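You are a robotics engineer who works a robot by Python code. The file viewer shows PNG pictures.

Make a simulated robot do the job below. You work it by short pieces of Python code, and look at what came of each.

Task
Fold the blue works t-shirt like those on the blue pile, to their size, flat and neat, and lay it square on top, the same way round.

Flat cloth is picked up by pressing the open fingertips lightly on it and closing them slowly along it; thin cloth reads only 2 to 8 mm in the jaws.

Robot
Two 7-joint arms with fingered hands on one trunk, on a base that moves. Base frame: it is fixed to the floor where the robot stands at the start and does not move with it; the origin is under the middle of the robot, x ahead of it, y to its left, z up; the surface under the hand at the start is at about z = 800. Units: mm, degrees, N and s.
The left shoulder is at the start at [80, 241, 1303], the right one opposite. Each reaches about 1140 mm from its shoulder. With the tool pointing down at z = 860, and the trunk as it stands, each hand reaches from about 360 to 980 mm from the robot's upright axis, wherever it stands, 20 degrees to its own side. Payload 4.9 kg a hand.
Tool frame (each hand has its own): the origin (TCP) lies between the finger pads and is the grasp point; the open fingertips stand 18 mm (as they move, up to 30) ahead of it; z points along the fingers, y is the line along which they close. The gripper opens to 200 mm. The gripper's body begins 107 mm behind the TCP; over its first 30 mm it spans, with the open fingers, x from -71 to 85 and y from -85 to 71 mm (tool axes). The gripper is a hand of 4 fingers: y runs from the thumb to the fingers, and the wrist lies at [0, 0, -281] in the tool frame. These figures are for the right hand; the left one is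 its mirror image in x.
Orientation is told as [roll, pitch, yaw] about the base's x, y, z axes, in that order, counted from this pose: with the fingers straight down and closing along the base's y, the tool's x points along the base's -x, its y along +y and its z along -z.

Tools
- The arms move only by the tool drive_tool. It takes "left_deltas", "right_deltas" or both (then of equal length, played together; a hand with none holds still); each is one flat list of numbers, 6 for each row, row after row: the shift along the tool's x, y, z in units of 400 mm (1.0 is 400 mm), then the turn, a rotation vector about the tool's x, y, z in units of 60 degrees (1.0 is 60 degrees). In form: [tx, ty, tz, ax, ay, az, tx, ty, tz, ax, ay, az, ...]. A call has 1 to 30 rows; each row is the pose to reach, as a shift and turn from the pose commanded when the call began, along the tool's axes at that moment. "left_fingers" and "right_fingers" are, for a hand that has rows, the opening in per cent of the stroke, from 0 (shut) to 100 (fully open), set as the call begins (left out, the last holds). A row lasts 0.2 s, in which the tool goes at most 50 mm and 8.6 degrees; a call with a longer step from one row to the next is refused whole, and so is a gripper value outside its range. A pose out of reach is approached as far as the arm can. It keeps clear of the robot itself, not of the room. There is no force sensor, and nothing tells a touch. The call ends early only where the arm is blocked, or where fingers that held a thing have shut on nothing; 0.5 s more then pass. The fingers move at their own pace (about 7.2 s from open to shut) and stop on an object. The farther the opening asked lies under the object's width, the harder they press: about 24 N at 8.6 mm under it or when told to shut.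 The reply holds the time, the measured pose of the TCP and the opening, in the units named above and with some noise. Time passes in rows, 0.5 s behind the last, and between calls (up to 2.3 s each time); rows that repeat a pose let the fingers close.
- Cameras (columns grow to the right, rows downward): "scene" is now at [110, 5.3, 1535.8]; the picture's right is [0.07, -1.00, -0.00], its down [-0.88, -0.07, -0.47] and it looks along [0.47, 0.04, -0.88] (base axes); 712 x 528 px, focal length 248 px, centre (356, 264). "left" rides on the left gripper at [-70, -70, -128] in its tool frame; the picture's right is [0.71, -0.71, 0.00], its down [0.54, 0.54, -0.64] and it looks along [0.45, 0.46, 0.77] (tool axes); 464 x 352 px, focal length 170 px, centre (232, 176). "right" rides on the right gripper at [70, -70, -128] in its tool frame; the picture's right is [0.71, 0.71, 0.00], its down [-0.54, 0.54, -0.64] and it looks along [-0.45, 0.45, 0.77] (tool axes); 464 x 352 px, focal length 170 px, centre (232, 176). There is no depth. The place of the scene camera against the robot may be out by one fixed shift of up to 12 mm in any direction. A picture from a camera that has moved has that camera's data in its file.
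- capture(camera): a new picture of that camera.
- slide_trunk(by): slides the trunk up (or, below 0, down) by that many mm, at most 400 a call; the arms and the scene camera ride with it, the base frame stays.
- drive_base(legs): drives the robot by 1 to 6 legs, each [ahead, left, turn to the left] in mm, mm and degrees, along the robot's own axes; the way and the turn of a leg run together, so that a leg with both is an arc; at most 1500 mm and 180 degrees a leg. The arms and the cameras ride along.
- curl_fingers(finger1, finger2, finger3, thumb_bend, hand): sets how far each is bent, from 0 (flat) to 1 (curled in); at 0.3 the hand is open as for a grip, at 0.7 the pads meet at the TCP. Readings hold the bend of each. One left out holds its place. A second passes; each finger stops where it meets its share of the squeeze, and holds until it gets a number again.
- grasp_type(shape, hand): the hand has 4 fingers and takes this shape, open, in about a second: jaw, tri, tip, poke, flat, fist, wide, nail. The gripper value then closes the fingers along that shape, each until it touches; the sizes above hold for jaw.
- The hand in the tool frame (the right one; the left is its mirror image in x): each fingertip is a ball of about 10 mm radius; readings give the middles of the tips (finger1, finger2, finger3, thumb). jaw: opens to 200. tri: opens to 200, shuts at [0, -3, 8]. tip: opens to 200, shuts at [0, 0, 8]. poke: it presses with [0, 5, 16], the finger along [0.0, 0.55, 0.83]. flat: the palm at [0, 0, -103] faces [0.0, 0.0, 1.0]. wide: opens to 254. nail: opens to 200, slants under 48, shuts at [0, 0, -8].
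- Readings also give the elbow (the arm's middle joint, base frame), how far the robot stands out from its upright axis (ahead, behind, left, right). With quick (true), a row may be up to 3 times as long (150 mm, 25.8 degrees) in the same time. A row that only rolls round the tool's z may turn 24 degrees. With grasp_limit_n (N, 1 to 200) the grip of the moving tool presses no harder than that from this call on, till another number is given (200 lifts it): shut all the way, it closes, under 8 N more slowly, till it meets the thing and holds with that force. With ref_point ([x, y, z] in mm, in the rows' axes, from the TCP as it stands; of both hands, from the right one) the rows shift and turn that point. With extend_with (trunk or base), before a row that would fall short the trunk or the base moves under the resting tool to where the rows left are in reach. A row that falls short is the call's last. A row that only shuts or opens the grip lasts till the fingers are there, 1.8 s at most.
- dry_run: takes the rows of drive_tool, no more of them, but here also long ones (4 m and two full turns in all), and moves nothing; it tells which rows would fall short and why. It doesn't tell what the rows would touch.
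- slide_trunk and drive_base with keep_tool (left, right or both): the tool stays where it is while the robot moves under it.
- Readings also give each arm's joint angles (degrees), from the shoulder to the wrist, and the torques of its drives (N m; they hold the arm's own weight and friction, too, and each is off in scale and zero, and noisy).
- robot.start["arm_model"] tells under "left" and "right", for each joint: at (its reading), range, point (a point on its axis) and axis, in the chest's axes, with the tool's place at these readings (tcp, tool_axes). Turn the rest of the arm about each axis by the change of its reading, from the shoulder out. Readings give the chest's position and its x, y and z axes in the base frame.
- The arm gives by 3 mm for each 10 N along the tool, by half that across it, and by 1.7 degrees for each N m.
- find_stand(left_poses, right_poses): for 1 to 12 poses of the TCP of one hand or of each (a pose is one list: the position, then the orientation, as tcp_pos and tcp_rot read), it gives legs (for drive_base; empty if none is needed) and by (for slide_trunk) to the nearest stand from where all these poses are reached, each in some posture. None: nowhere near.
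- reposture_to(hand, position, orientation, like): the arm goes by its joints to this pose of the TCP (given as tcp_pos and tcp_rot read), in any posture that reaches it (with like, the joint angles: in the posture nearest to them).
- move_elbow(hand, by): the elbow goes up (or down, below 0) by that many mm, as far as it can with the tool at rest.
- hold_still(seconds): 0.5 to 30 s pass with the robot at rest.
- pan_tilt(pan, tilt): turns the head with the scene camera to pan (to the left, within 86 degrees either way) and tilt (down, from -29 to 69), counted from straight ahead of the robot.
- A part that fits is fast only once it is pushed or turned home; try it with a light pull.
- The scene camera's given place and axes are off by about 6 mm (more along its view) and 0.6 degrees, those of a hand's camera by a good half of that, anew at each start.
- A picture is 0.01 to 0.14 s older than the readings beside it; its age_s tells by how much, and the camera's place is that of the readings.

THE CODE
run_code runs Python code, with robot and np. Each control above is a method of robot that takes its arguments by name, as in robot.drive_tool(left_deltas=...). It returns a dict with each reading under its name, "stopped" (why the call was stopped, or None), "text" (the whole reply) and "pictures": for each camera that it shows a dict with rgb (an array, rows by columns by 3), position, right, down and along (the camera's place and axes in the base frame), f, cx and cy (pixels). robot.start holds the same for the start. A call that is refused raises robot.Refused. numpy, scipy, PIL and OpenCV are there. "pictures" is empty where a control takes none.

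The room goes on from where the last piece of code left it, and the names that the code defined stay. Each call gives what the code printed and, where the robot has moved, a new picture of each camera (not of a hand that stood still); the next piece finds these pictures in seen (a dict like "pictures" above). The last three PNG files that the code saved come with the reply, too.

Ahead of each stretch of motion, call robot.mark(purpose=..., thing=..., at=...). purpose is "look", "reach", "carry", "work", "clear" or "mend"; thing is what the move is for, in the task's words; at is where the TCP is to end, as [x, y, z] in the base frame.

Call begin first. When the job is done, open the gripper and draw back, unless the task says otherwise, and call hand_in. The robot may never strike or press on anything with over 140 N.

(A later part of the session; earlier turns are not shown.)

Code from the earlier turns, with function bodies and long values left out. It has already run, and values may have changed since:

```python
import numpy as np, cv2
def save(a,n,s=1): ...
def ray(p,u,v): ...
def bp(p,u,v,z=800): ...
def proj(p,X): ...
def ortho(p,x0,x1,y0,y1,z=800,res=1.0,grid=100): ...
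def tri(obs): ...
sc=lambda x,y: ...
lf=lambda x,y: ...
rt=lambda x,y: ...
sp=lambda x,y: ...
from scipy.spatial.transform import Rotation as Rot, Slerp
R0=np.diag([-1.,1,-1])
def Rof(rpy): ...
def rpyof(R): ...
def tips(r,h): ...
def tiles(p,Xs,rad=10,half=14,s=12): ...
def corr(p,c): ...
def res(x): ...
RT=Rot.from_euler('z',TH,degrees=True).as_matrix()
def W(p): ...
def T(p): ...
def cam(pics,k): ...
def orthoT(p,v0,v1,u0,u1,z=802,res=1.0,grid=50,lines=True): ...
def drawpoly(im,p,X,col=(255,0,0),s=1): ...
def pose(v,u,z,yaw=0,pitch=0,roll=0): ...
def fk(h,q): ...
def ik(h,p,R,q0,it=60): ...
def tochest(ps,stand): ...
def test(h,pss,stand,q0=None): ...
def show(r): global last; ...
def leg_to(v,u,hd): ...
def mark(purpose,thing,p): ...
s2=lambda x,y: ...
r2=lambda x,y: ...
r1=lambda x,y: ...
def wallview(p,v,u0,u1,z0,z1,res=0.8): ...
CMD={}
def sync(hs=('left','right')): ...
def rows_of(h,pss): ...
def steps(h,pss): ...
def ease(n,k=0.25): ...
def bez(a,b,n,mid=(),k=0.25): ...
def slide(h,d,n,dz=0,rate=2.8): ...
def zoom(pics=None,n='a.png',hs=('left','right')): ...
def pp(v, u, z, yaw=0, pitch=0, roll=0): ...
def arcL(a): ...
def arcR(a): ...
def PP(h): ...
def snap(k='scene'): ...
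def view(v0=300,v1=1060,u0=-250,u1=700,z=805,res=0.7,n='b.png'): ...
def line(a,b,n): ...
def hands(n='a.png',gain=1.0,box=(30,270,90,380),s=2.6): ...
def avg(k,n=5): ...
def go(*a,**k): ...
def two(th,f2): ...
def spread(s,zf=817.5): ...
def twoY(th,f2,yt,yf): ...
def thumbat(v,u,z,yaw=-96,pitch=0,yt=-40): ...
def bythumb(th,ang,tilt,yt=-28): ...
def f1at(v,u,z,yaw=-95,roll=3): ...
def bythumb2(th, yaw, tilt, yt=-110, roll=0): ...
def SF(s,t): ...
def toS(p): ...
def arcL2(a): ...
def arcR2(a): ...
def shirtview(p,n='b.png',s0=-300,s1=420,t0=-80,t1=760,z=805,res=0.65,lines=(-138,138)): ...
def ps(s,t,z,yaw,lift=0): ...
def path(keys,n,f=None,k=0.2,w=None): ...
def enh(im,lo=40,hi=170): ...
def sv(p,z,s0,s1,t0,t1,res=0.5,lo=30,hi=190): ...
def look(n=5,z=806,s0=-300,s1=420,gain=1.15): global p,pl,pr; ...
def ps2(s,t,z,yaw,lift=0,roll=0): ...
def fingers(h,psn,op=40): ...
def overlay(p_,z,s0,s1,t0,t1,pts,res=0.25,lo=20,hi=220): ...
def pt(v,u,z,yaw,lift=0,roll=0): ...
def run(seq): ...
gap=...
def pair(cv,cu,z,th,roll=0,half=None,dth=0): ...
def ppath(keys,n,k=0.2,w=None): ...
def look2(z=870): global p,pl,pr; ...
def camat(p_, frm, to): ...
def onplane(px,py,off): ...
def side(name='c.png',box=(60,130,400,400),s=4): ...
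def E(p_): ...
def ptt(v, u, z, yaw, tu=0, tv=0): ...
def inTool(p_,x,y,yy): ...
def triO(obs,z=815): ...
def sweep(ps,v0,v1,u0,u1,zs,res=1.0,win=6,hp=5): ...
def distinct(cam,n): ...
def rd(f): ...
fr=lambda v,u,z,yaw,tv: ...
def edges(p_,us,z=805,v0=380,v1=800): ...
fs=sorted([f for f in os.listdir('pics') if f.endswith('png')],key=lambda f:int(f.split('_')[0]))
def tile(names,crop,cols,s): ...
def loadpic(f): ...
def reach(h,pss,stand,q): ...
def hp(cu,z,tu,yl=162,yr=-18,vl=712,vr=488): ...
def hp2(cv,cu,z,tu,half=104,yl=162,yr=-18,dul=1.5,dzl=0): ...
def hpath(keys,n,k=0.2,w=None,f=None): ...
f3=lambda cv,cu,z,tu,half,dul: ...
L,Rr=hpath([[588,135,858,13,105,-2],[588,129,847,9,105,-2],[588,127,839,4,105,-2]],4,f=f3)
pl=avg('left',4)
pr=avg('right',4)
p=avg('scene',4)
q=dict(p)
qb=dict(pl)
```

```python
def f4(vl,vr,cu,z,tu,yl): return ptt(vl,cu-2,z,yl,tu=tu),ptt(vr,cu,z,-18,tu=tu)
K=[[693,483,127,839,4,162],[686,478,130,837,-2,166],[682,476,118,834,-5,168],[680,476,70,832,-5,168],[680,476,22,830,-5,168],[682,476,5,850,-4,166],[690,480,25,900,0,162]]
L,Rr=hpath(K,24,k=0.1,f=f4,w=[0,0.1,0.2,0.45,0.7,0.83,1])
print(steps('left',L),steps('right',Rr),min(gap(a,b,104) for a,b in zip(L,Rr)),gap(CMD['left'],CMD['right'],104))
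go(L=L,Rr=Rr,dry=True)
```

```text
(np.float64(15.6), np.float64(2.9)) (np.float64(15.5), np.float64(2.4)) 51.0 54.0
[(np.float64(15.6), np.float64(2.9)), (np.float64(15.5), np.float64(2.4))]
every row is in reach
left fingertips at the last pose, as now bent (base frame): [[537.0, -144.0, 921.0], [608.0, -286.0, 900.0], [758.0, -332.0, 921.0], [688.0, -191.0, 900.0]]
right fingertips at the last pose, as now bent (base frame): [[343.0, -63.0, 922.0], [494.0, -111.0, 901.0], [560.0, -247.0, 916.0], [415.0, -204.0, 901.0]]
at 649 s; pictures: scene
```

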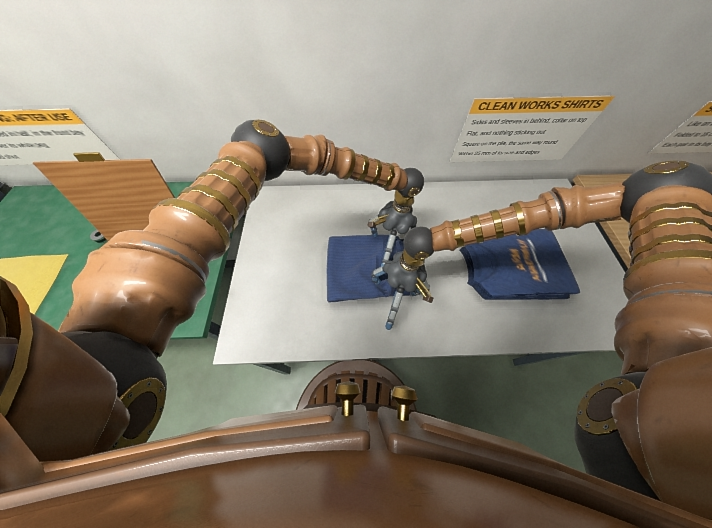

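```python
mark('work','hem of the blue t-shirt',[585,25,900])
r=go(L=L,Rr=Rr)
pl=avg('left',6);pr=avg('right',6);p=avg('scene',8)
save(np.hstack([enh(pl['rgb'],20,210),enh(pr['rgb'],10,190)]),'a.png',2)
q=dict(p);q['rgb']=enh(p['rgb'],15,170);qb=dict(pl);qb['rgb']=enh(pl['rgb'],20,200);qa=dict(pr);qa['rgb']=enh(pr['rgb'],10,180)
save(np.hstack([orthoT(x,420,780,-40,240,z=818,res=0.36) for x in (qa,qb)]),'b.png')
save(orthoT(q,400,780,-60,440,z=815,res=0.45),'c.png')
```

```text
t 654.6 stopped None base [ 33. 283.] -5.9 chest z 1415.8
  left [690.6  24.  908.6] [-1.000e-01  1.000e-01  1.621e+02] w 104.2 q [-5, 83, -110, 66, 91, -68, -30]
  right [479.8  26.9 908.4] [  0.   -0.1 -17.7] w 104.2 q [48, 94, -128, 129, 66, -59, 8]
   left err [0.6 1.  0.6] tips [0.5, 61.7, 8.0] [-0.2, -62.5, 7.7] tau [-0.95, 37.84, 14.94, 2.61, 0.11, -0.39, -0.4]
   right err [-0.2  1.9  0.4] tips [-0.1, 62.1, 7.9] [0.3, -61.2, 7.5] tau [1.17, 23.37, 11.87, 2.05, 0.07, 0.09, -0.08]
at 655 s; pictures: scene, right, left, a.png, b.png, c.png
```

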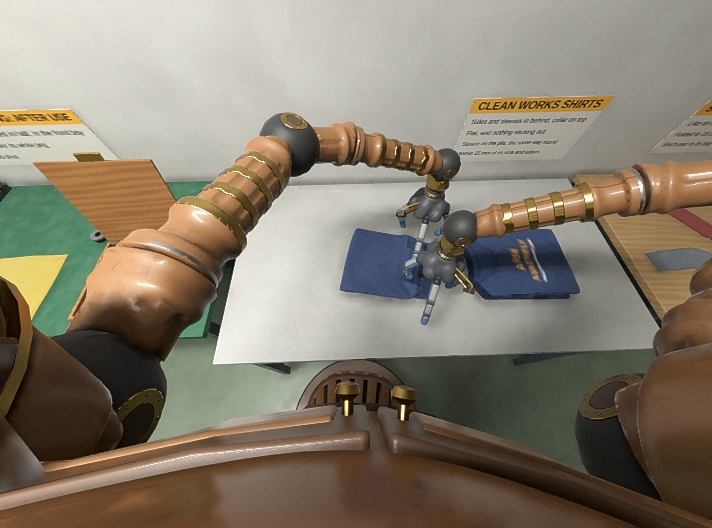

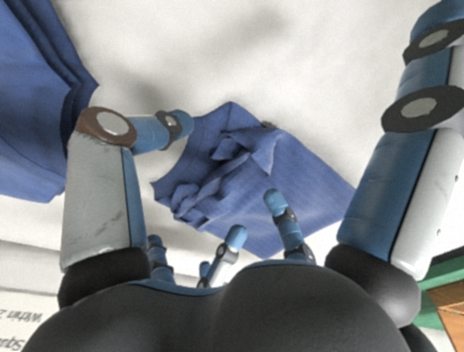

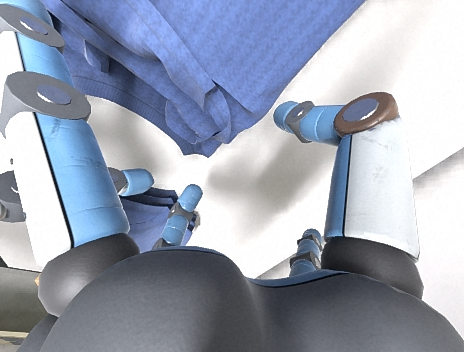

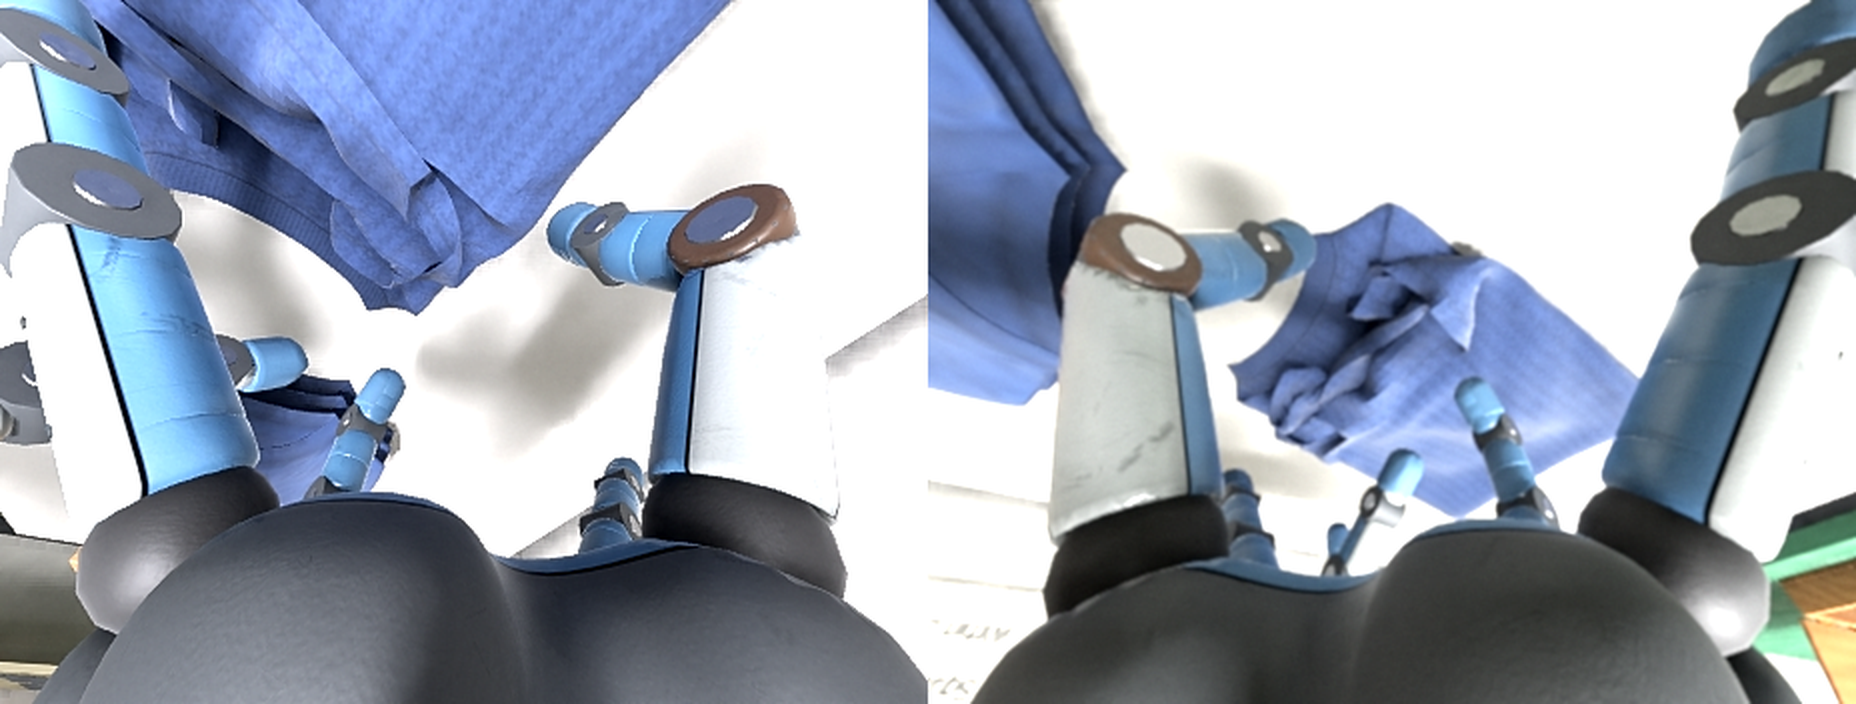

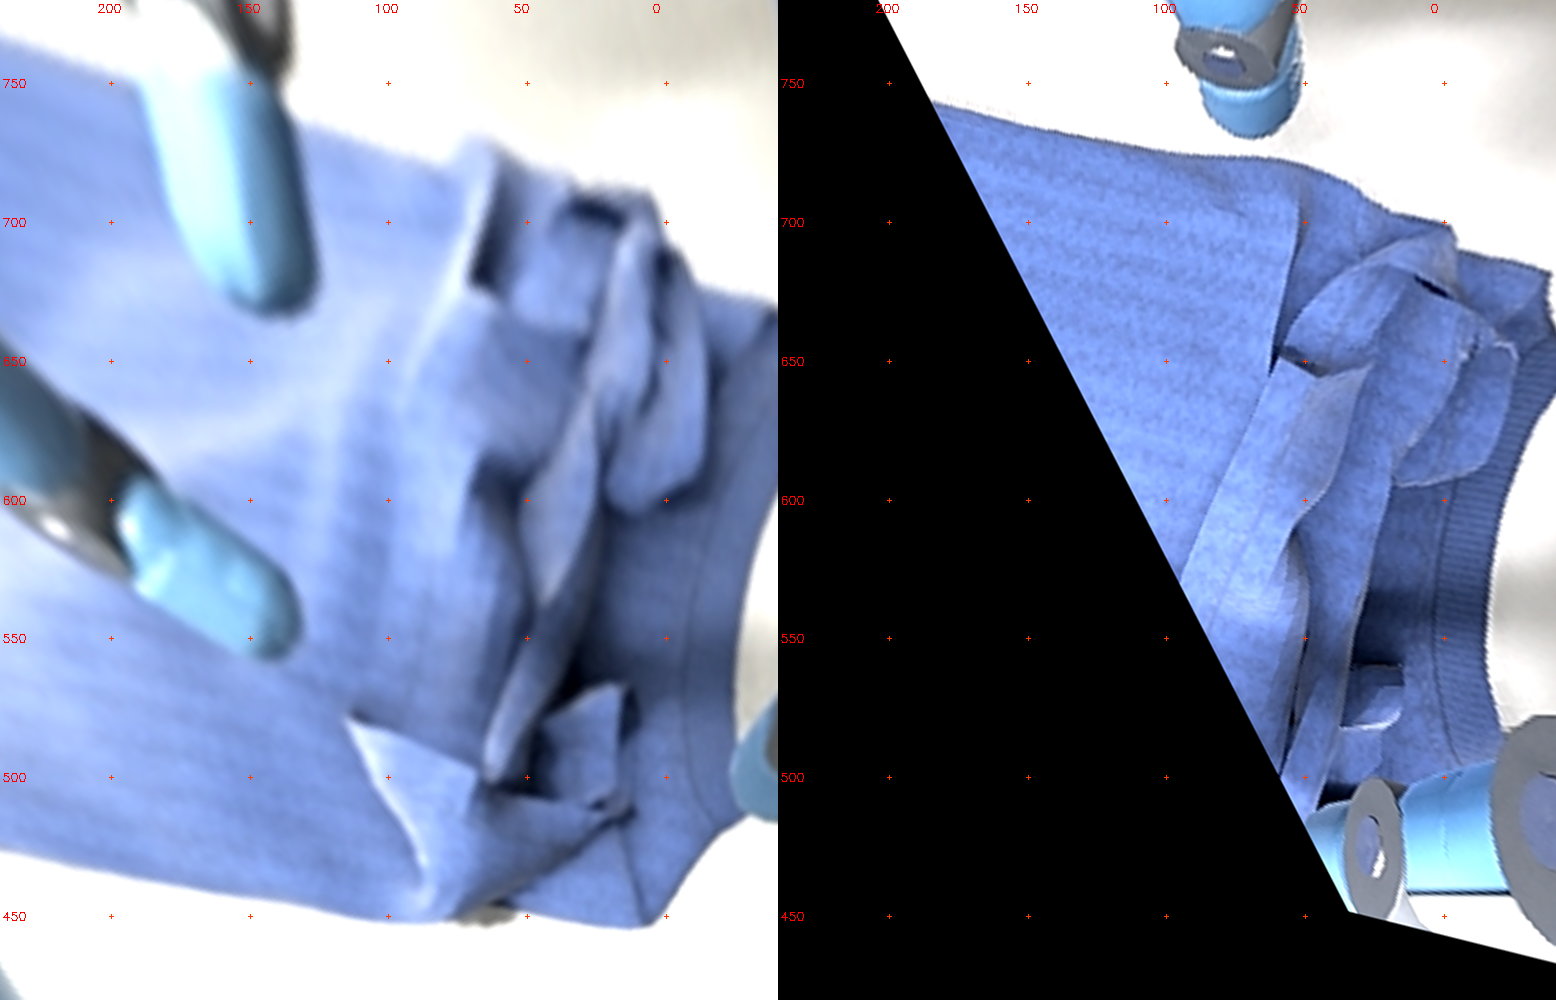

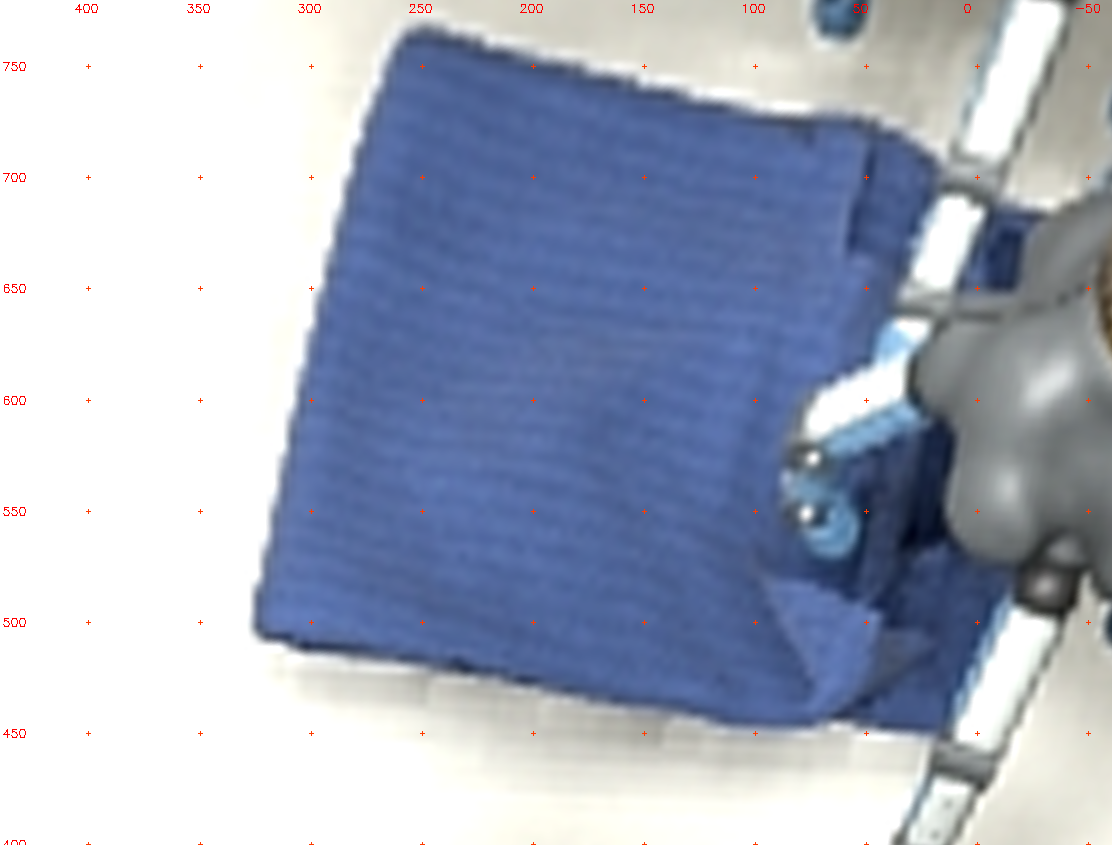

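```python
pl=avg('left',14);pr=avg('right',14);p=avg('scene',14)
print(T(pl['position']).round(),T(pr['position']).round(),T(p['position']).round())
save(enh(pl['rgb'][0:170,50:290],30,200),'a.png',6)
save(enh(pr['rgb'][90:260,140:320],20,170),'b.png',6.5)
def hmap(pair_,v0,v1,u0,u1,z0=798,z1=865,win=7,hp=7,thr=0.55):
    Z,Cc=sweep(pair_,v0,v1,u0,u1,np.arange(z0,z1,1.0),win=win,hp=hp)
    print('   ',' '.join('%3d'%u for u in range(u1-10,u0,-10)))
    for v in range(v1-10,v0,-10):
        print(v,' '.join('%3d'%(Z[v1-v,u1-u]-800) if Cc[v1-v,u1-u]>thr else '  .' for u in range(u1-10,u0,-10)))
hmap([pl,pr],450,730,-40,160)
hmap([pr,p],440,770,-40,340,win=9,hp=9,thr=0.6)
print(triO([(pr,522,115),(p,522,95)],z=817)[0],triO([(pr,486,14),(p,495,22)],z=817)[0],triO([(pr,533,16),(pl,540,16)],z=818)[0])
```

```text
[ 646.  110. 1037.] [ 390.  -20. 1035.] [ 151.  275. 1651.]
    150 140 130 120 110 100  90  80  70  60  50  40  30  20  10   0 -10 -20 -30
720   .   .   .   .  20  19  17   .   .   .   .   .   .  23  25  25  42  43  20
710   .   .   .   .   .  19   .   .   .   .   .   .   .   .  26  27  27   8   5
700   .   .   .   .   .   .   .   .   .  31   .   .   .   .   .  26   8   6   6
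690  52   .   .   .   .   .   .   .  31  31  30   .   .   .   .   .   .   6   6
680   .   .   .   .   .   .   .   .  32  32   .   .   .   .   .   .   .   .   .
670   .   .   .   .   .   .   .  33  33  32  31  26   .   .   .   .   .   .   .
660   .   .   .   .   .   .   .   .   .   .   .  25   .   .   .   .   .   .   .
650   .   .   .   .   .   .   .   .   .   .   .   .   .   .   .  -1   4   .   .
640   .   .   .   .   .   .   .   .   .   .   .  61   .   .   .  -2  -2  -1   .
630   .   .   .   .   .   .   .   .   .   .  61  61   2   3  27  28  -2  -2   .
620   .   .   .   .   .   .   .   .   .   .   .   .  28   .   1   .  -2   .   1
610   .   .   .   .   .   .   .   .  38   .   .  27  27   .   .   .   .   .   1
600   .   .   .   .   .   .   .   .  37  37   .  28  26   .   .   .   .   0   0
590   .   .   .   3   .   .   .   .  37  37   .  27  24   .   .   .   .   0   0
580   .   .   .   .   .   .   .   .  37  36  27  26  24   .   .   .   0   0   0
570   .   .   .   .   .   .   .   .   .  27  26  27  26   .   .  -1   0   0   0
560   .   .   .   .   .   .   .   .   .  24  24  61  18   .   .  -2   0   1   0
550   .   .   .   .   .   .   .   .   .   .  24   .  19  18   .   .   0   1   1
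540   .   .   .   .   .   .   .   .   .   .   .   .   .   .   .   .   1   1   1
530   .   .   .   .   .   .   .   .   .   .   .  23  22   .   .   2   1   1   1
520   .   .   .   .   .   .   .   .   .   .   .   .  23   .   .   .   2   .   .
510   .   .   .   .   .   .   .   .   .   .   .   .   .   .   .   .   .   .   .
500   .   .   .   .   .   .   .   .   .   .   .   .   .   .   .   .   .   .   .
490   .   .   .   .   .   .   .   .   .   .   .   .   .   .   .   .   .   .   .
480   .   .   .   .   .   .   .   .   .   .   .   .   .   .   .   .   .   .   .
470   .   .   .   .   .   .   .   .   .   .   .   .   .   .   .   .   .   .   .
460   .   .   .   .   .   .   .   .   .   .   .   .   .   .   .   .   .   .   .
    330 320 310 300 290 280 270 260 250 240 230 220 210 200 190 180 170 160 150 140 130 120 110 100  90  80  70  60  50  40  30  20  10   0 -10 -20 -30
760   .   .   .   .   .   .   .   .  28  28  27  26  24  21   .   .   .   .   .   .   .   .   .  14  11   .   .   .   .   .   9  11   .   .   .   .   .
750   .   .   .   .   .   .  58  29  28  27  25  25  24  22  22   .   .   .   .   .   .   .  17  17  16   .   .   .   .   .   .   .   .   .   .   .   .
740   .   .   .   .   .   .  30  29  28  26  25  24  23  23   .   .   .   .   .   .   .   .  18  18  17  18   .   .  15  14  15   .   .   .   .   .   .
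730   .   .   .   .   .   .   .  29  28  27  25  24  24  24   .   .   .   .   .   .   .   .  18  17  16   .   .   .   .   .  17   .   .   .   .   .   .
720   .   .   .   .   .   .   .   .  26  29   .  18   .   .   .   .   .   .   .   .   .   .   .  17   .   .   .   .   .   .   .   .   .   .   .   .   .
710   .   .   .   .   .   .   .   .   .   .   .   .   .   .   .   .   .   .   .   .   .   .   .   .   .   .   .   .   .   .   .   .   .   .   .   .   1
700   .   .   .   .   .   .   .   .   .   .   .   .   .   .   .   .   .   .   .   .   .   .   .   .   .   .   .   .   .   .   .   .   .   .   .   .   3
690   .   .   .   .   .   .   .   .   .   .   .   .   .   .   .   .   .   .   .   .   .   .   .   .   .   .  31  32   .   .   .   .   .   .   .   .   .
680   .   .   .   .   .   .   .   .   .   .   .   .   .   .   .   .   .   .   .   .   .   .   .   .   .  32  32  32  32   .   7   .   .   .   .   .   .
670   .   .   .   .   .   .   .   .   .   .   .   .   .   .   .   .   .   .   .   .   .   .   .   .   .  33  33  32   .   7   8   8   .   .   .   .   .
660   .   .   .   .   .   .   .   .   .   .   .   .   .   .   .   .   .   .   .   .   .   .   .   .   .  34  33  33   .   9   9   9   .   .   .   .   .
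650  64   .   .   .   .   .   .   .   .   .   .   .   .   .   .   .   .   .   .   .   .   .   .   .   .  34  34  34   .   .   .   .   .   .   .   .   .
640   .   .   .   .   .   .   .   .   .   .   .   .   .   .   .   .   .   .   .   .   .   .   .   .   .   .  35   .  56   .   .   .   .   .   .   .   .
630   .  19  19  19  19   .   .   .   .   .   .   .   .   .   .   .   .   .   .   .   .   .   .   .   .   .   .   .   7   7   .   .   .   .   .   .   .
620  19  19  19  18  18   .   .   .   .   .   .   .   .   .   .   .   .   .   .   .   .   .   .   .   .   .   .   .   .   5   4   4   .   .   .   .   .
610  18  18  18  18  18  19   .   .   .   .   .   .   .   .   .   .   .   .   .   .   .   .   .   .   .   .   .   .   .   5   5   4   .   .   .   .   .
600  18  18  18  18  17  18   .   .   .   .   .   .   .   .   .   .   .   .   .   .   .   .   .   .   .   .   .   .   .   .   .   .   .   .   .   .   .
590   .  18  18  18  17   .   .   .   .   .   .   .   .   .   .   .   .   .   .   .   .   .   .   .   .   .   .   .   .   .   .   .   .   .   .   .   .
580   .  18  18  18  18   .   .   .   .   .   .   .   .   .   .   .   .   .   .   .   .   .   .   .   .   .   .   .   .   .   .  24   .   .   .   .   .
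570   .   .  18  18  18   .   .   .   .   .   .   .   .   .   .   .   .   .   .   .   .   .   .   .   .   .   .   .   .   .   .  27  27  23   .   .   .
560   .   .   .   .   .   .   .   .   .   .   .   .   .   .   .   .   .   .   .   .   .   .   .   .   .   .   .   .   .   .  26  28  28  27   .   .   .
550   .   .   .   .   .   .   .   .   .   .   .   .   .   .   .   .   .   .   .   .   .   .   .   .   .   .   .   .   .  22  22  27  27   .   .   .   .
540   .   .   .   .   .   .   .   .   .   .   .   .   .   .   .   .   .   .   .   .   .   .   .   .   .   .   .   .   .  23  22  22   .   .   .   .   .
530   .   .   .   .   .   .   .   .   .   .   .   .   .   .   .   .   .   .   .   .   .   .   .   .   .   .   .   .   .  23  22  21   .   .   .   .   .
520   .   .   .   .   .   .   .   .   .   .   .   .   .   .   .   .   .   .   .   .   .   .   .   .   .   .   .   .   .   .  23  21   .   .   .   .   .
510   .   .   .   .   .   .   .   .   .   .   .   .   .   .   .   .   .   .   .   .   .   .   .   .   .   .   .   .   .   .   .   .   .   .   .   .   .
500   .   .   .   .   .   .   .   .   .   .   .   .   .   .   .   .   .   .   .   .   .   .   .   .   .   .   .   .   .   .   .   .   .   .   .   .   .
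490   .   .   .   .   .   .   .   .   .   .   .   .  33  33  33   .   .   .   .   .   .   .  39  39  39   .   .   .   .   .   .   .   .   .   .   .   .
480   .   .   .   .   .   .   .   .   .   .  25  29  31  31  32  32  31  33  37  38   .   .  38  39  39  39   .   .   .   .   .   .   .   .   .   .   .
470   .   .   .   .   .   .   .   .   .   .   .  29  31  32  32  32  32  33  35  35  32  29  30  38  38  39   .   .  17   .   .   .   .   .   .   .   .
460   .   .   .   .   .   .   .   .   .   .   .  28  31  33  32  32  32  34  36  35  32  30  30  36   .   .   .  30  25  19   .   .   .   .   .   .   .
450   .   .   .   .   .   .   .   .   .  -2  -2   .  29  32  32  32  32  34  36  35  31  30  31  36  38   .   .   .  25  22  22   .   .   .   .   .   .
[509.7 100.5 840.6] [498.5  17.  798.3] [537.1  15.4 813.2]
at 655 s; pictures: a.png, b.png
```

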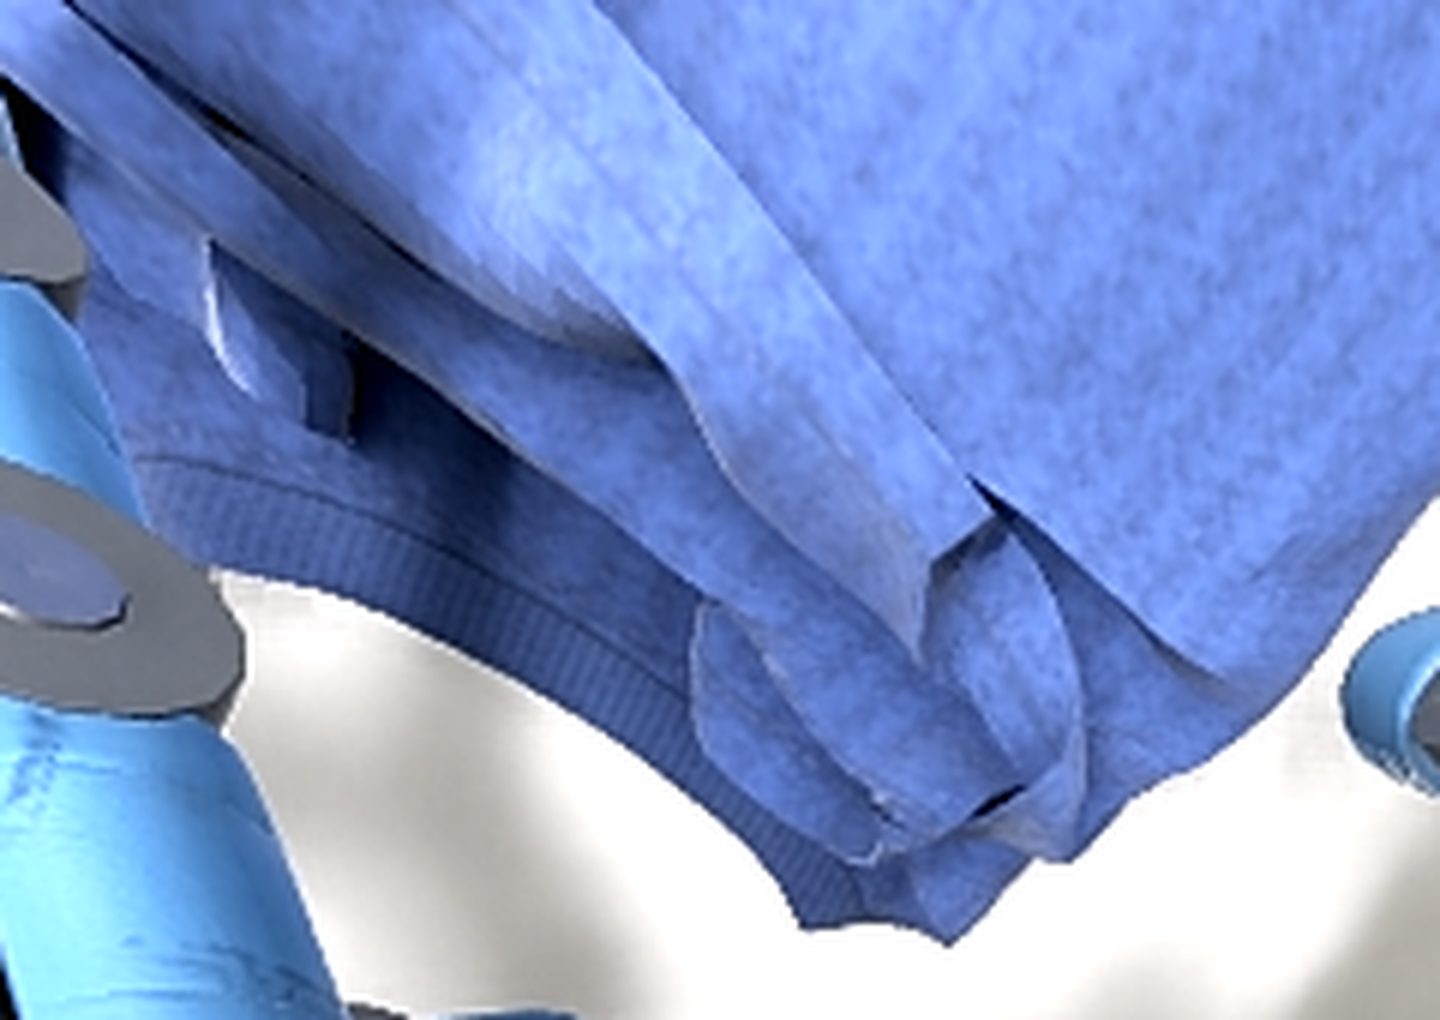

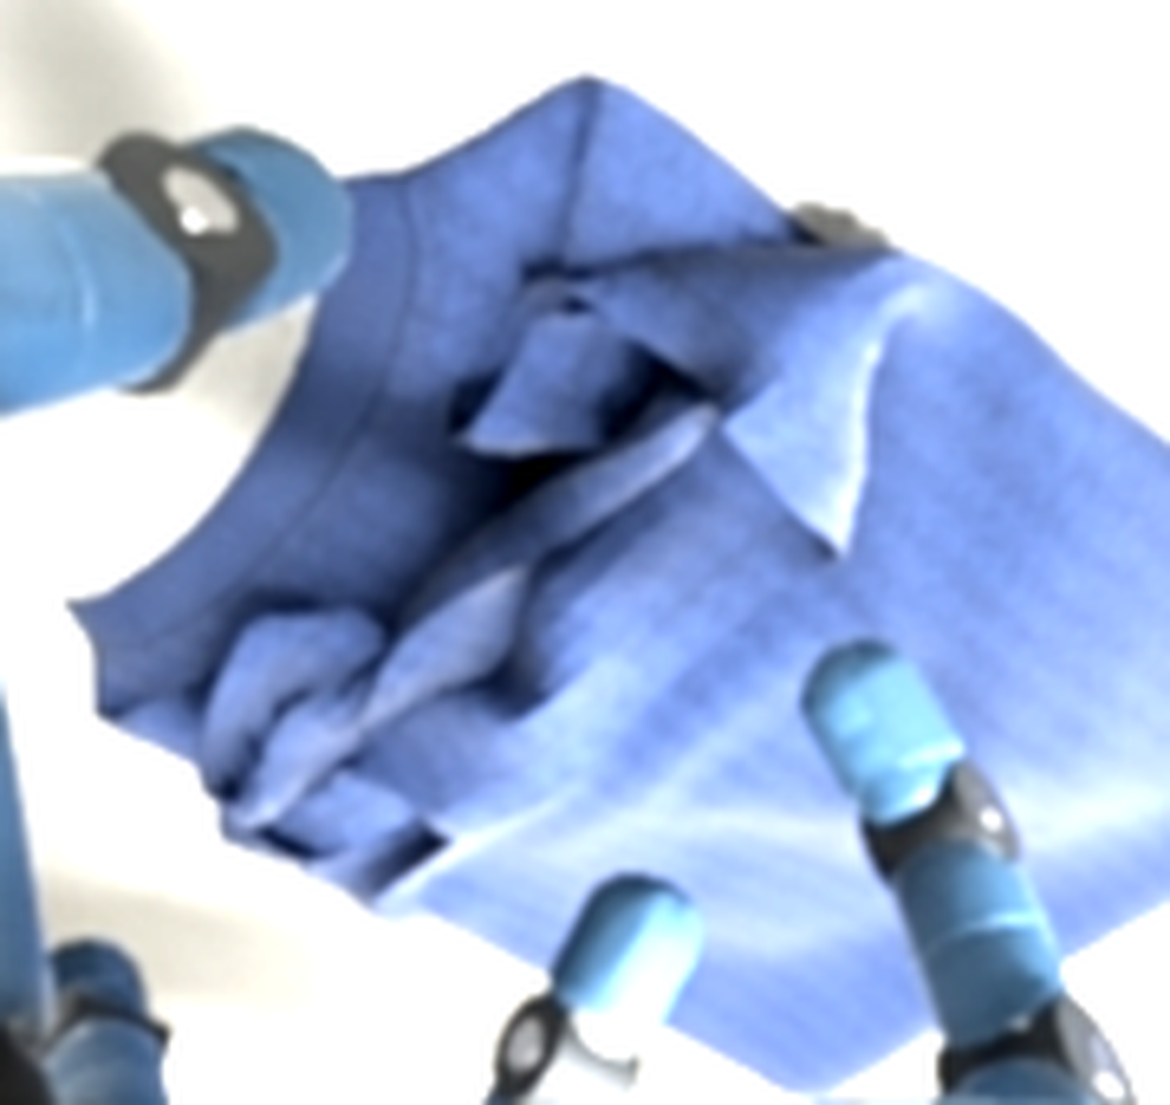

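```python
def cl(cv,cu,z,psi,phi,half=100,tL=-104,tR=-54):
    Rz=Rot.from_euler('z',psi,degrees=True).as_matrix();Rp=Rz@Rot.from_euler('y',-phi,degrees=True).as_matrix();e=Rz[:,1];c=np.array([cv,cu,z]);out=[]
    for sg,th in ((1,tL),(-1,tR)):
        R=RT@Rp@Rot.from_euler('z',th,degrees=True).as_matrix()@R0
        out.append((W(c+sg*half*e)-R@[0,0,9],R))
    return out
for tL,tR in ((-104,-54),(-126,-76)):
    print(tL,tR,[gap(*cl(240,120,812,0,80,100,tL,tR),op) for op in (70,0)])
def chain(keys,stands,tL,tR,ql,qr):
    for k,st in zip(keys,stands):
        A,B=cl(*k,tL=tL,tR=tR)
        ql,e1,r1=ik('left',*tochest(A,st),ql);qr,e2,r2=ik('right',*tochest(B,st),qr)
        print(k,st,'L',ql.round().astype(int).tolist(),round(e1),round(r1),'R',qr.round().astype(int).tolist(),round(e2),round(r2))
    return ql,qr
for bv in (-330,-420):
    st=(bv,120,0,113)
    ql,qr=chain([(330,120,950,0,0),(260,120,900,0,40),(200,120,820,0,75),(240,120,812,0,75),(300,120,950,0,50),(400,120,1130,0,0)],[st]*6,-104,-54,np.array([40,90,-120,110,80,-60,60.]),np.array([40,90,-120,110,80,-60,40.]))
```

```text
-104 -54 [np.float64(36.0), np.float64(36.0)]
-126 -76 [np.float64(36.0), np.float64(36.0)]
(330, 120, 950, 0, 0) (-330, 120, 0, 113) L [30, 92, -115, 99, 88, -65, 55] 0 0 R [30, 92, -115, 99, 88, -65, 33] 0 0
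(260, 120, 900, 0, 40) (-330, 120, 0, 113) L [32, 83, -133, 127, 17, -79, 106] 0 0 R [32, 83, -133, 127, 17, -78, 84] 0 0
(200, 120, 820, 0, 75) (-330, 120, 0, 113) L [51, 45, -146, 109, -52, -93, 95] 42 4 R [51, 45, -146, 109, -52, -93, 73] 42 4
(240, 120, 812, 0, 75) (-330, 120, 0, 113) L [56, 45, -146, 106, -51, -83, 97] 0 0 R [56, 45, -146, 106, -51, -83, 75] 1 0
(300, 120, 950, 0, 50) (-330, 120, 0, 113) L [54, 54, -118, 128, -3, -86, 68] 0 0 R [54, 54, -118, 128, -3, -86, 46] 0 0
(400, 120, 1130, 0, 0) (-330, 120, 0, 113) L [28, 73, -71, 90, 72, -109, 43] 0 0 R [28, 73, -71, 90, 72, -109, 21] 0 0
(330, 120, 950, 0, 0) (-420, 120, 0, 113) L [25, 89, -113, 81, 93, -67, 42] 0 0 R [25, 90, -113, 81, 93, -67, 20] 0 0
(260, 120, 900, 0, 40) (-420, 120, 0, 113) L [31, 85, -129, 116, 22, -68, 100] 0 0 R [31, 85, -129, 116, 22, -68, 78] 0 0
(200, 120, 820, 0, 75) (-420, 120, 0, 113) L [31, 60, -146, 103, -31, -95, 115] 0 0 R [31, 60, -146, 103, -31, -95, 93] 0 0
(240, 120, 812, 0, 75) (-420, 120, 0, 113) L [30, 60, -144, 98, -30, -90, 116] 0 0 R [30, 60, -144, 98, -30, -90, 94] 0 0
(300, 120, 950, 0, 50) (-420, 120, 0, 113) L [34, 82, -125, 117, 13, -74, 97] 0 0 R [35, 82, -125, 117, 13, -74, 75] 0 0
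(400, 120, 1130, 0, 0) (-420, 120, 0, 113) L [21, 100, -106, 70, 106, -79, 32] 0 0 R [21, 100, -106, 70, 106, -79, 10] 0 0
at 655 s; pictures: none, as the robot has not moved
```

```python
def getpic(f):
    d=loadpic(f);d={k:(np.array(v) if isinstance(v,list) else v) for k,v in d.items()};d['rgb']=rd(f).astype(np.uint8);return d
cands=[]
for f in fs:
    if 'scene' in f: continue
    d=loadpic(f)
    X=W([-600,120,0])-np.array(d['position']);w=X@np.array(d['along'])
    if w>0:
        x=d['cx']+d['f']*(X@np.array(d['right']))/w;y=d['cy']+d['f']*(X@np.array(d['down']))/w
        if 0<x<464 and 0<y<260: cands.append((f,round(x),round(y),T(d['position']).round().tolist()))
out=[];seenp=[]
for c in cands:
    if all(np.linalg.norm(np.array(c[3])-s)>40 for s in seenp): out.append(c);seenp.append(np.array(c[3]))
for c in out: print(c)
ims=[]
for c in out[:12]:
    d=getpic(c[0]);im=d['rgb'].copy()
    for v in (-300,-500,-750):
        pts_=proj(d,W([[v,u,0] for u in range(-700,701,50)]))
        for a in pts_: 
            if abs(a).max()<2000: cv2.circle(im,(int(a[0]),int(a[1])),2,(255,0,0) if v==-750 else (255,255,0),-1)
    ims.append(im)
while len(ims)%4: ims.append(ims[0]*0)
save(np.vstack([np.hstack(ims[i:i+4]) for i in range(0,len(ims),4)]),'a.png')
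```

```text
('000_left.png', 313, 169, [573.0, 437.0, 1240.0])
('008_left.png', 358, 147, [721.0, 357.0, 1310.0])
('042_left.png', 425, 134, [662.0, 331.0, 980.0])
('044_left.png', 431, 140, [715.0, 321.0, 955.0])
('183_left.png', 412, 147, [735.0, 335.0, 999.0])
('199_left.png', 402, 136, [686.0, 350.0, 1087.0])
('237_left.png', 400, 135, [715.0, 353.0, 1123.0])
('249_left.png', 375, 131, [531.0, 360.0, 1141.0])
('254_left.png', 407, 161, [752.0, 370.0, 963.0])
('271_left.png', 379, 126, [339.0, 355.0, 961.0])
('271_right.png', 406, 99, [409.0, -181.0, 1050.0])
('299_right.png', 319, 176, [565.0, -62.0, 990.0])
('313_right.png', 325, 186, [563.0, -69.0, 950.0])
('326_right.png', 380, 138, [449.0, -127.0, 1002.0])
('333_right.png', 418, 106, [429.0, -130.0, 949.0])
('344_left.png', 373, 110, [226.0, 377.0, 978.0])
('345_right.png', 394, 99, [271.0, -152.0, 970.0])
('352_left.png', 388, 143, [593.0, 364.0, 1043.0])
('366_left.png', 414, 53, [273.0, 355.0, 1034.0])
('367_right.png', 370, 140, [310.0, -172.0, 964.0])
('375_right.png', 194, 221, [460.0, -45.0, 988.0])
('464_right.png', 226, 181, [422.0, -85.0, 1025.0])
('477_right.png', 220, 194, [409.0, -72.0, 983.0])
('517_right.png', 231, 197, [541.0, -92.0, 1085.0])
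('604_left.png', 36, 113, [510.0, 529.0, 987.0])
('802_left.png', 429, 101, [412.0, 187.0, 996.0])
('812_left.png', 436, 105, [411.0, 185.0, 944.0])
('818_left.png', 398, 107, [424.0, 225.0, 1032.0])
('880_right.png', 53, 42, [466.0, -177.0, 1256.0])
('912_right.png', 66, 48, [467.0, 73.0, 1359.0])
('965_right.png', 56, 29, [456.0, -14.0, 1366.0])
('971_right.png', 41, 42, [466.0, 219.0, 1204.0])
('977_right.png', 46, 101, [466.0, 447.0, 959.0])
('987_right.png', 40, 70, [435.0, 171.0, 1059.0])
('1014_right.png', 83, 106, [424.0, 504.0, 1142.0])
('1024_right.png', 85, 125, [424.0, 737.0, 971.0])
('1039_right.png', 73, 97, [425.0, 158.0, 1120.0])
('1048_right.png', 14, 99, [648.0, 300.0, 1010.0])
('1061_right.png', 105, 184, [697.0, 284.0, 953.0])
('1083_right.png', 85, 177, [776.0, 285.0, 984.0])
('1096_right.png', 100, 165, [575.0, 289.0, 984.0])
('1142_right.png', 113, 167, [517.0, 268.0, 984.0])
('1303_right.png', 125, 187, [692.0, 303.0, 1010.0])
('1345_right.png', 137, 190, [612.0, 300.0, 967.0])
('1408_right.png', 103, 154, [547.0, 235.0, 1064.0])
('1471_right.png', 322, 194, [660.0, 97.0, 988.0])
('1487_right.png', 457, 74, [572.0, 15.0, 1014.0])
('1533_right.png', 439, 65, [466.0, 50.0, 1039.0])
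('1550_left.png', 7, 31, [540.0, 532.0, 1055.0])
('1600_left.png', 40, 71, [441.0, 517.0, 1057.0])
('1608_right.png', 398, 103, [422.0, 66.0, 1045.0])
('1654_left.png', 173, 131, [648.0, 256.0, 963.0])
('1666_left.png', 167, 129, [703.0, 214.0, 987.0])
('1700_right.png', 322, 152, [612.0, 73.0, 1055.0])
('1722_right.png', 296, 145, [728.0, 80.0, 933.0])
at 655 s; pictures: a.png
```

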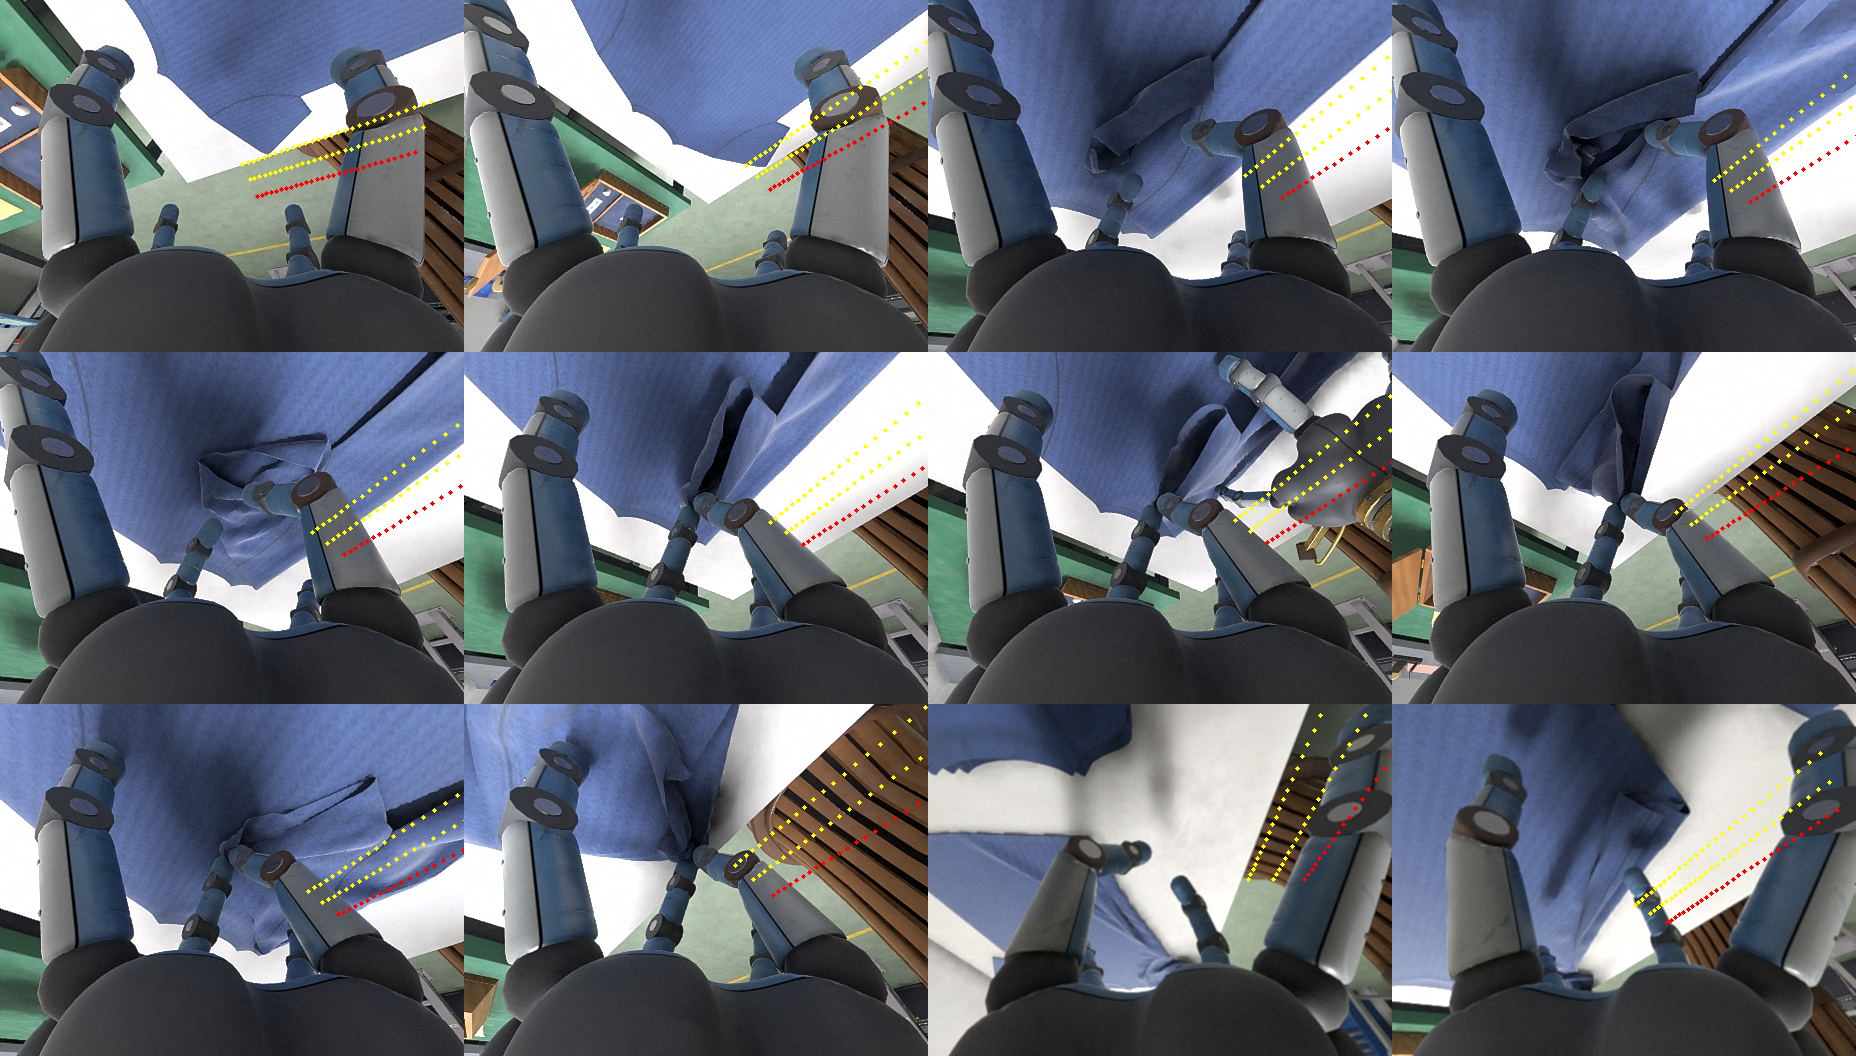

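```python
mark('mend','hem of the blue t-shirt',[512,92,872])
n=9
L=bez(CMD['left'],ptt(775,95,915,162),n,[[750,30,915]])
Rr=[CMD['right']]*1+bez(CMD['right'],ptt(512,92,872,-18),n-1,[[500,70,905]])
print(steps('left',L),steps('right',Rr),[gap(a,b,80) for a,b in zip(L,Rr)])
r=go(L=L,Rr=Rr,rf=28,lf=28)
prD=pr;plD=pl
pl=avg('left',10);pr=avg('right',10);p=avg('scene',6)
save(enh(pr['rgb'][60:260,120:340],10,170),'a.png',5.5)
qb=dict(pl);qb['rgb']=enh(pl['rgb'],20,200);qa=dict(pr);qa['rgb']=enh(pr['rgb'],10,180)
save(np.hstack([orthoT(x,420,760,-60,200,z=832,res=0.33) for x in (qa,qb)]),'b.png')
hmap([pr,prD],440,700,-20,160,win=6)
```

```text
(np.float64(16.5), np.float64(0.0)) (np.float64(12.7), np.float64(0.0)) [np.float64(60.0), np.float64(68.0), np.float64(67.0), np.float64(67.0), np.float64(69.0), np.float64(73.0), np.float64(78.0), np.float64(82.0), np.float64(84.0)]
t 656.9 stopped None base [ 33. 283.] -6.1 chest z 1416.2
  left [775.1  96.5 923.6] [-1.000e-01  1.000e-01  1.621e+02] w 27.9 q [1, 84, -110, 61, 94, -69, -41]
  right [511.8  93.2 881. ] [ -0.1   0.  -17.8] w 31.2 q [38, 89, -126, 122, 67, -61, 12]
   left err [0.1 1.5 0.6] tips [0.9, 24.0, 7.7] [0.7, -24.2, 7.7] tau [-1.04, 38.06, 14.45, 3.26, -0.02, -0.41, -0.42]
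   right err [-0.2  1.2  1. ] tips [0.4, 18.8, 4.5] [-0.1, -18.4, 5.1] tau [0.82, 25.86, 12.96, 2.38, -0.04, 0.15, 0.02]
    150 140 130 120 110 100  90  80  70  60  50  40  30  20  10   0 -10
690   .   .   .   .   .  40  27  30  31  31  30   .   8   7   .  15   .
680  22   .   .  47   .   .  30  32  33  31  27   .  11  10   .  20   .
670   .   .  22  51  14   .  30  32  33  31  29   .  16  14   .   .  -2
660   2   1  29  12  19  25  30  32  33  32  32   .   .  18   .  21   7
650  10   9  11  16  22  29  33  34  33  33  35   .   .  23   .  24  16
640  16  17  18  21  26  33  36  36  36  36   .   .  28  27   .  -2   1
630  20  24  25  26  30  36  36  37  38  37   .   .   3   1  -1   4  30
620  24  28  30  31  34  34  36  38  39  40   .   .   5   4   6   .   7
610  30  32  33  32  35  36  34  38  39  36  25   .   .   .   .   .   .
600  41  38  25  29  35  35  34  37  38  38  33   .   .   .   .   .   .
590  17  46  25  28  32  34  31  38  39  38  38  35   .   .   .   .  49
580  21  26  56  31  34  36   .   .  42  42  45  42   .   .   .   .  52
570  25  30  34  35  38  42   .   .   .   .  53   .   .   .  -2   .   .
560  26  35  38  39  22  34   .   .   .   .   .   .   .   .   5   .   .
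550  30  37  43  42   .   .   .   .   .   .   .   .   .   .  15   .   .
540  36  41  48  45   .  33  39   .   .   .   .  18  17  17  19   .   .
530  38  45  49  45  -2  -2   6   .   .   .   .  20  19  18  16   .   .
520  28  25  46  47  50   9  16   .   .   .   .   .  21  15  15   .   1
510  31  28  29  48  35  35  30  30  29  31  29  26   .  13  16   4   4
500  31  28  28  38  37  37  38  41  33  32  28  26  16  14   .   5   4
490  31  27  25  31  39  38  38  42  46   .  30  27  18  17   .   3   3
480  30  29  26  25  36  38  38  38  49  49  34  26  20  18   7   2   2
470  26  26  27  25  25  38  37  37   5  14  21  22  20  10   5   2   2
460  23  23  23  22  20  27  37   6   8  12  18  20   9  10   5   3   2
450  21  22  22  19  19  20  24  17  -2  -2  -2   4   7   9   6   4   3
at 657 s; pictures: scene, right, left, a.png, b.png
```

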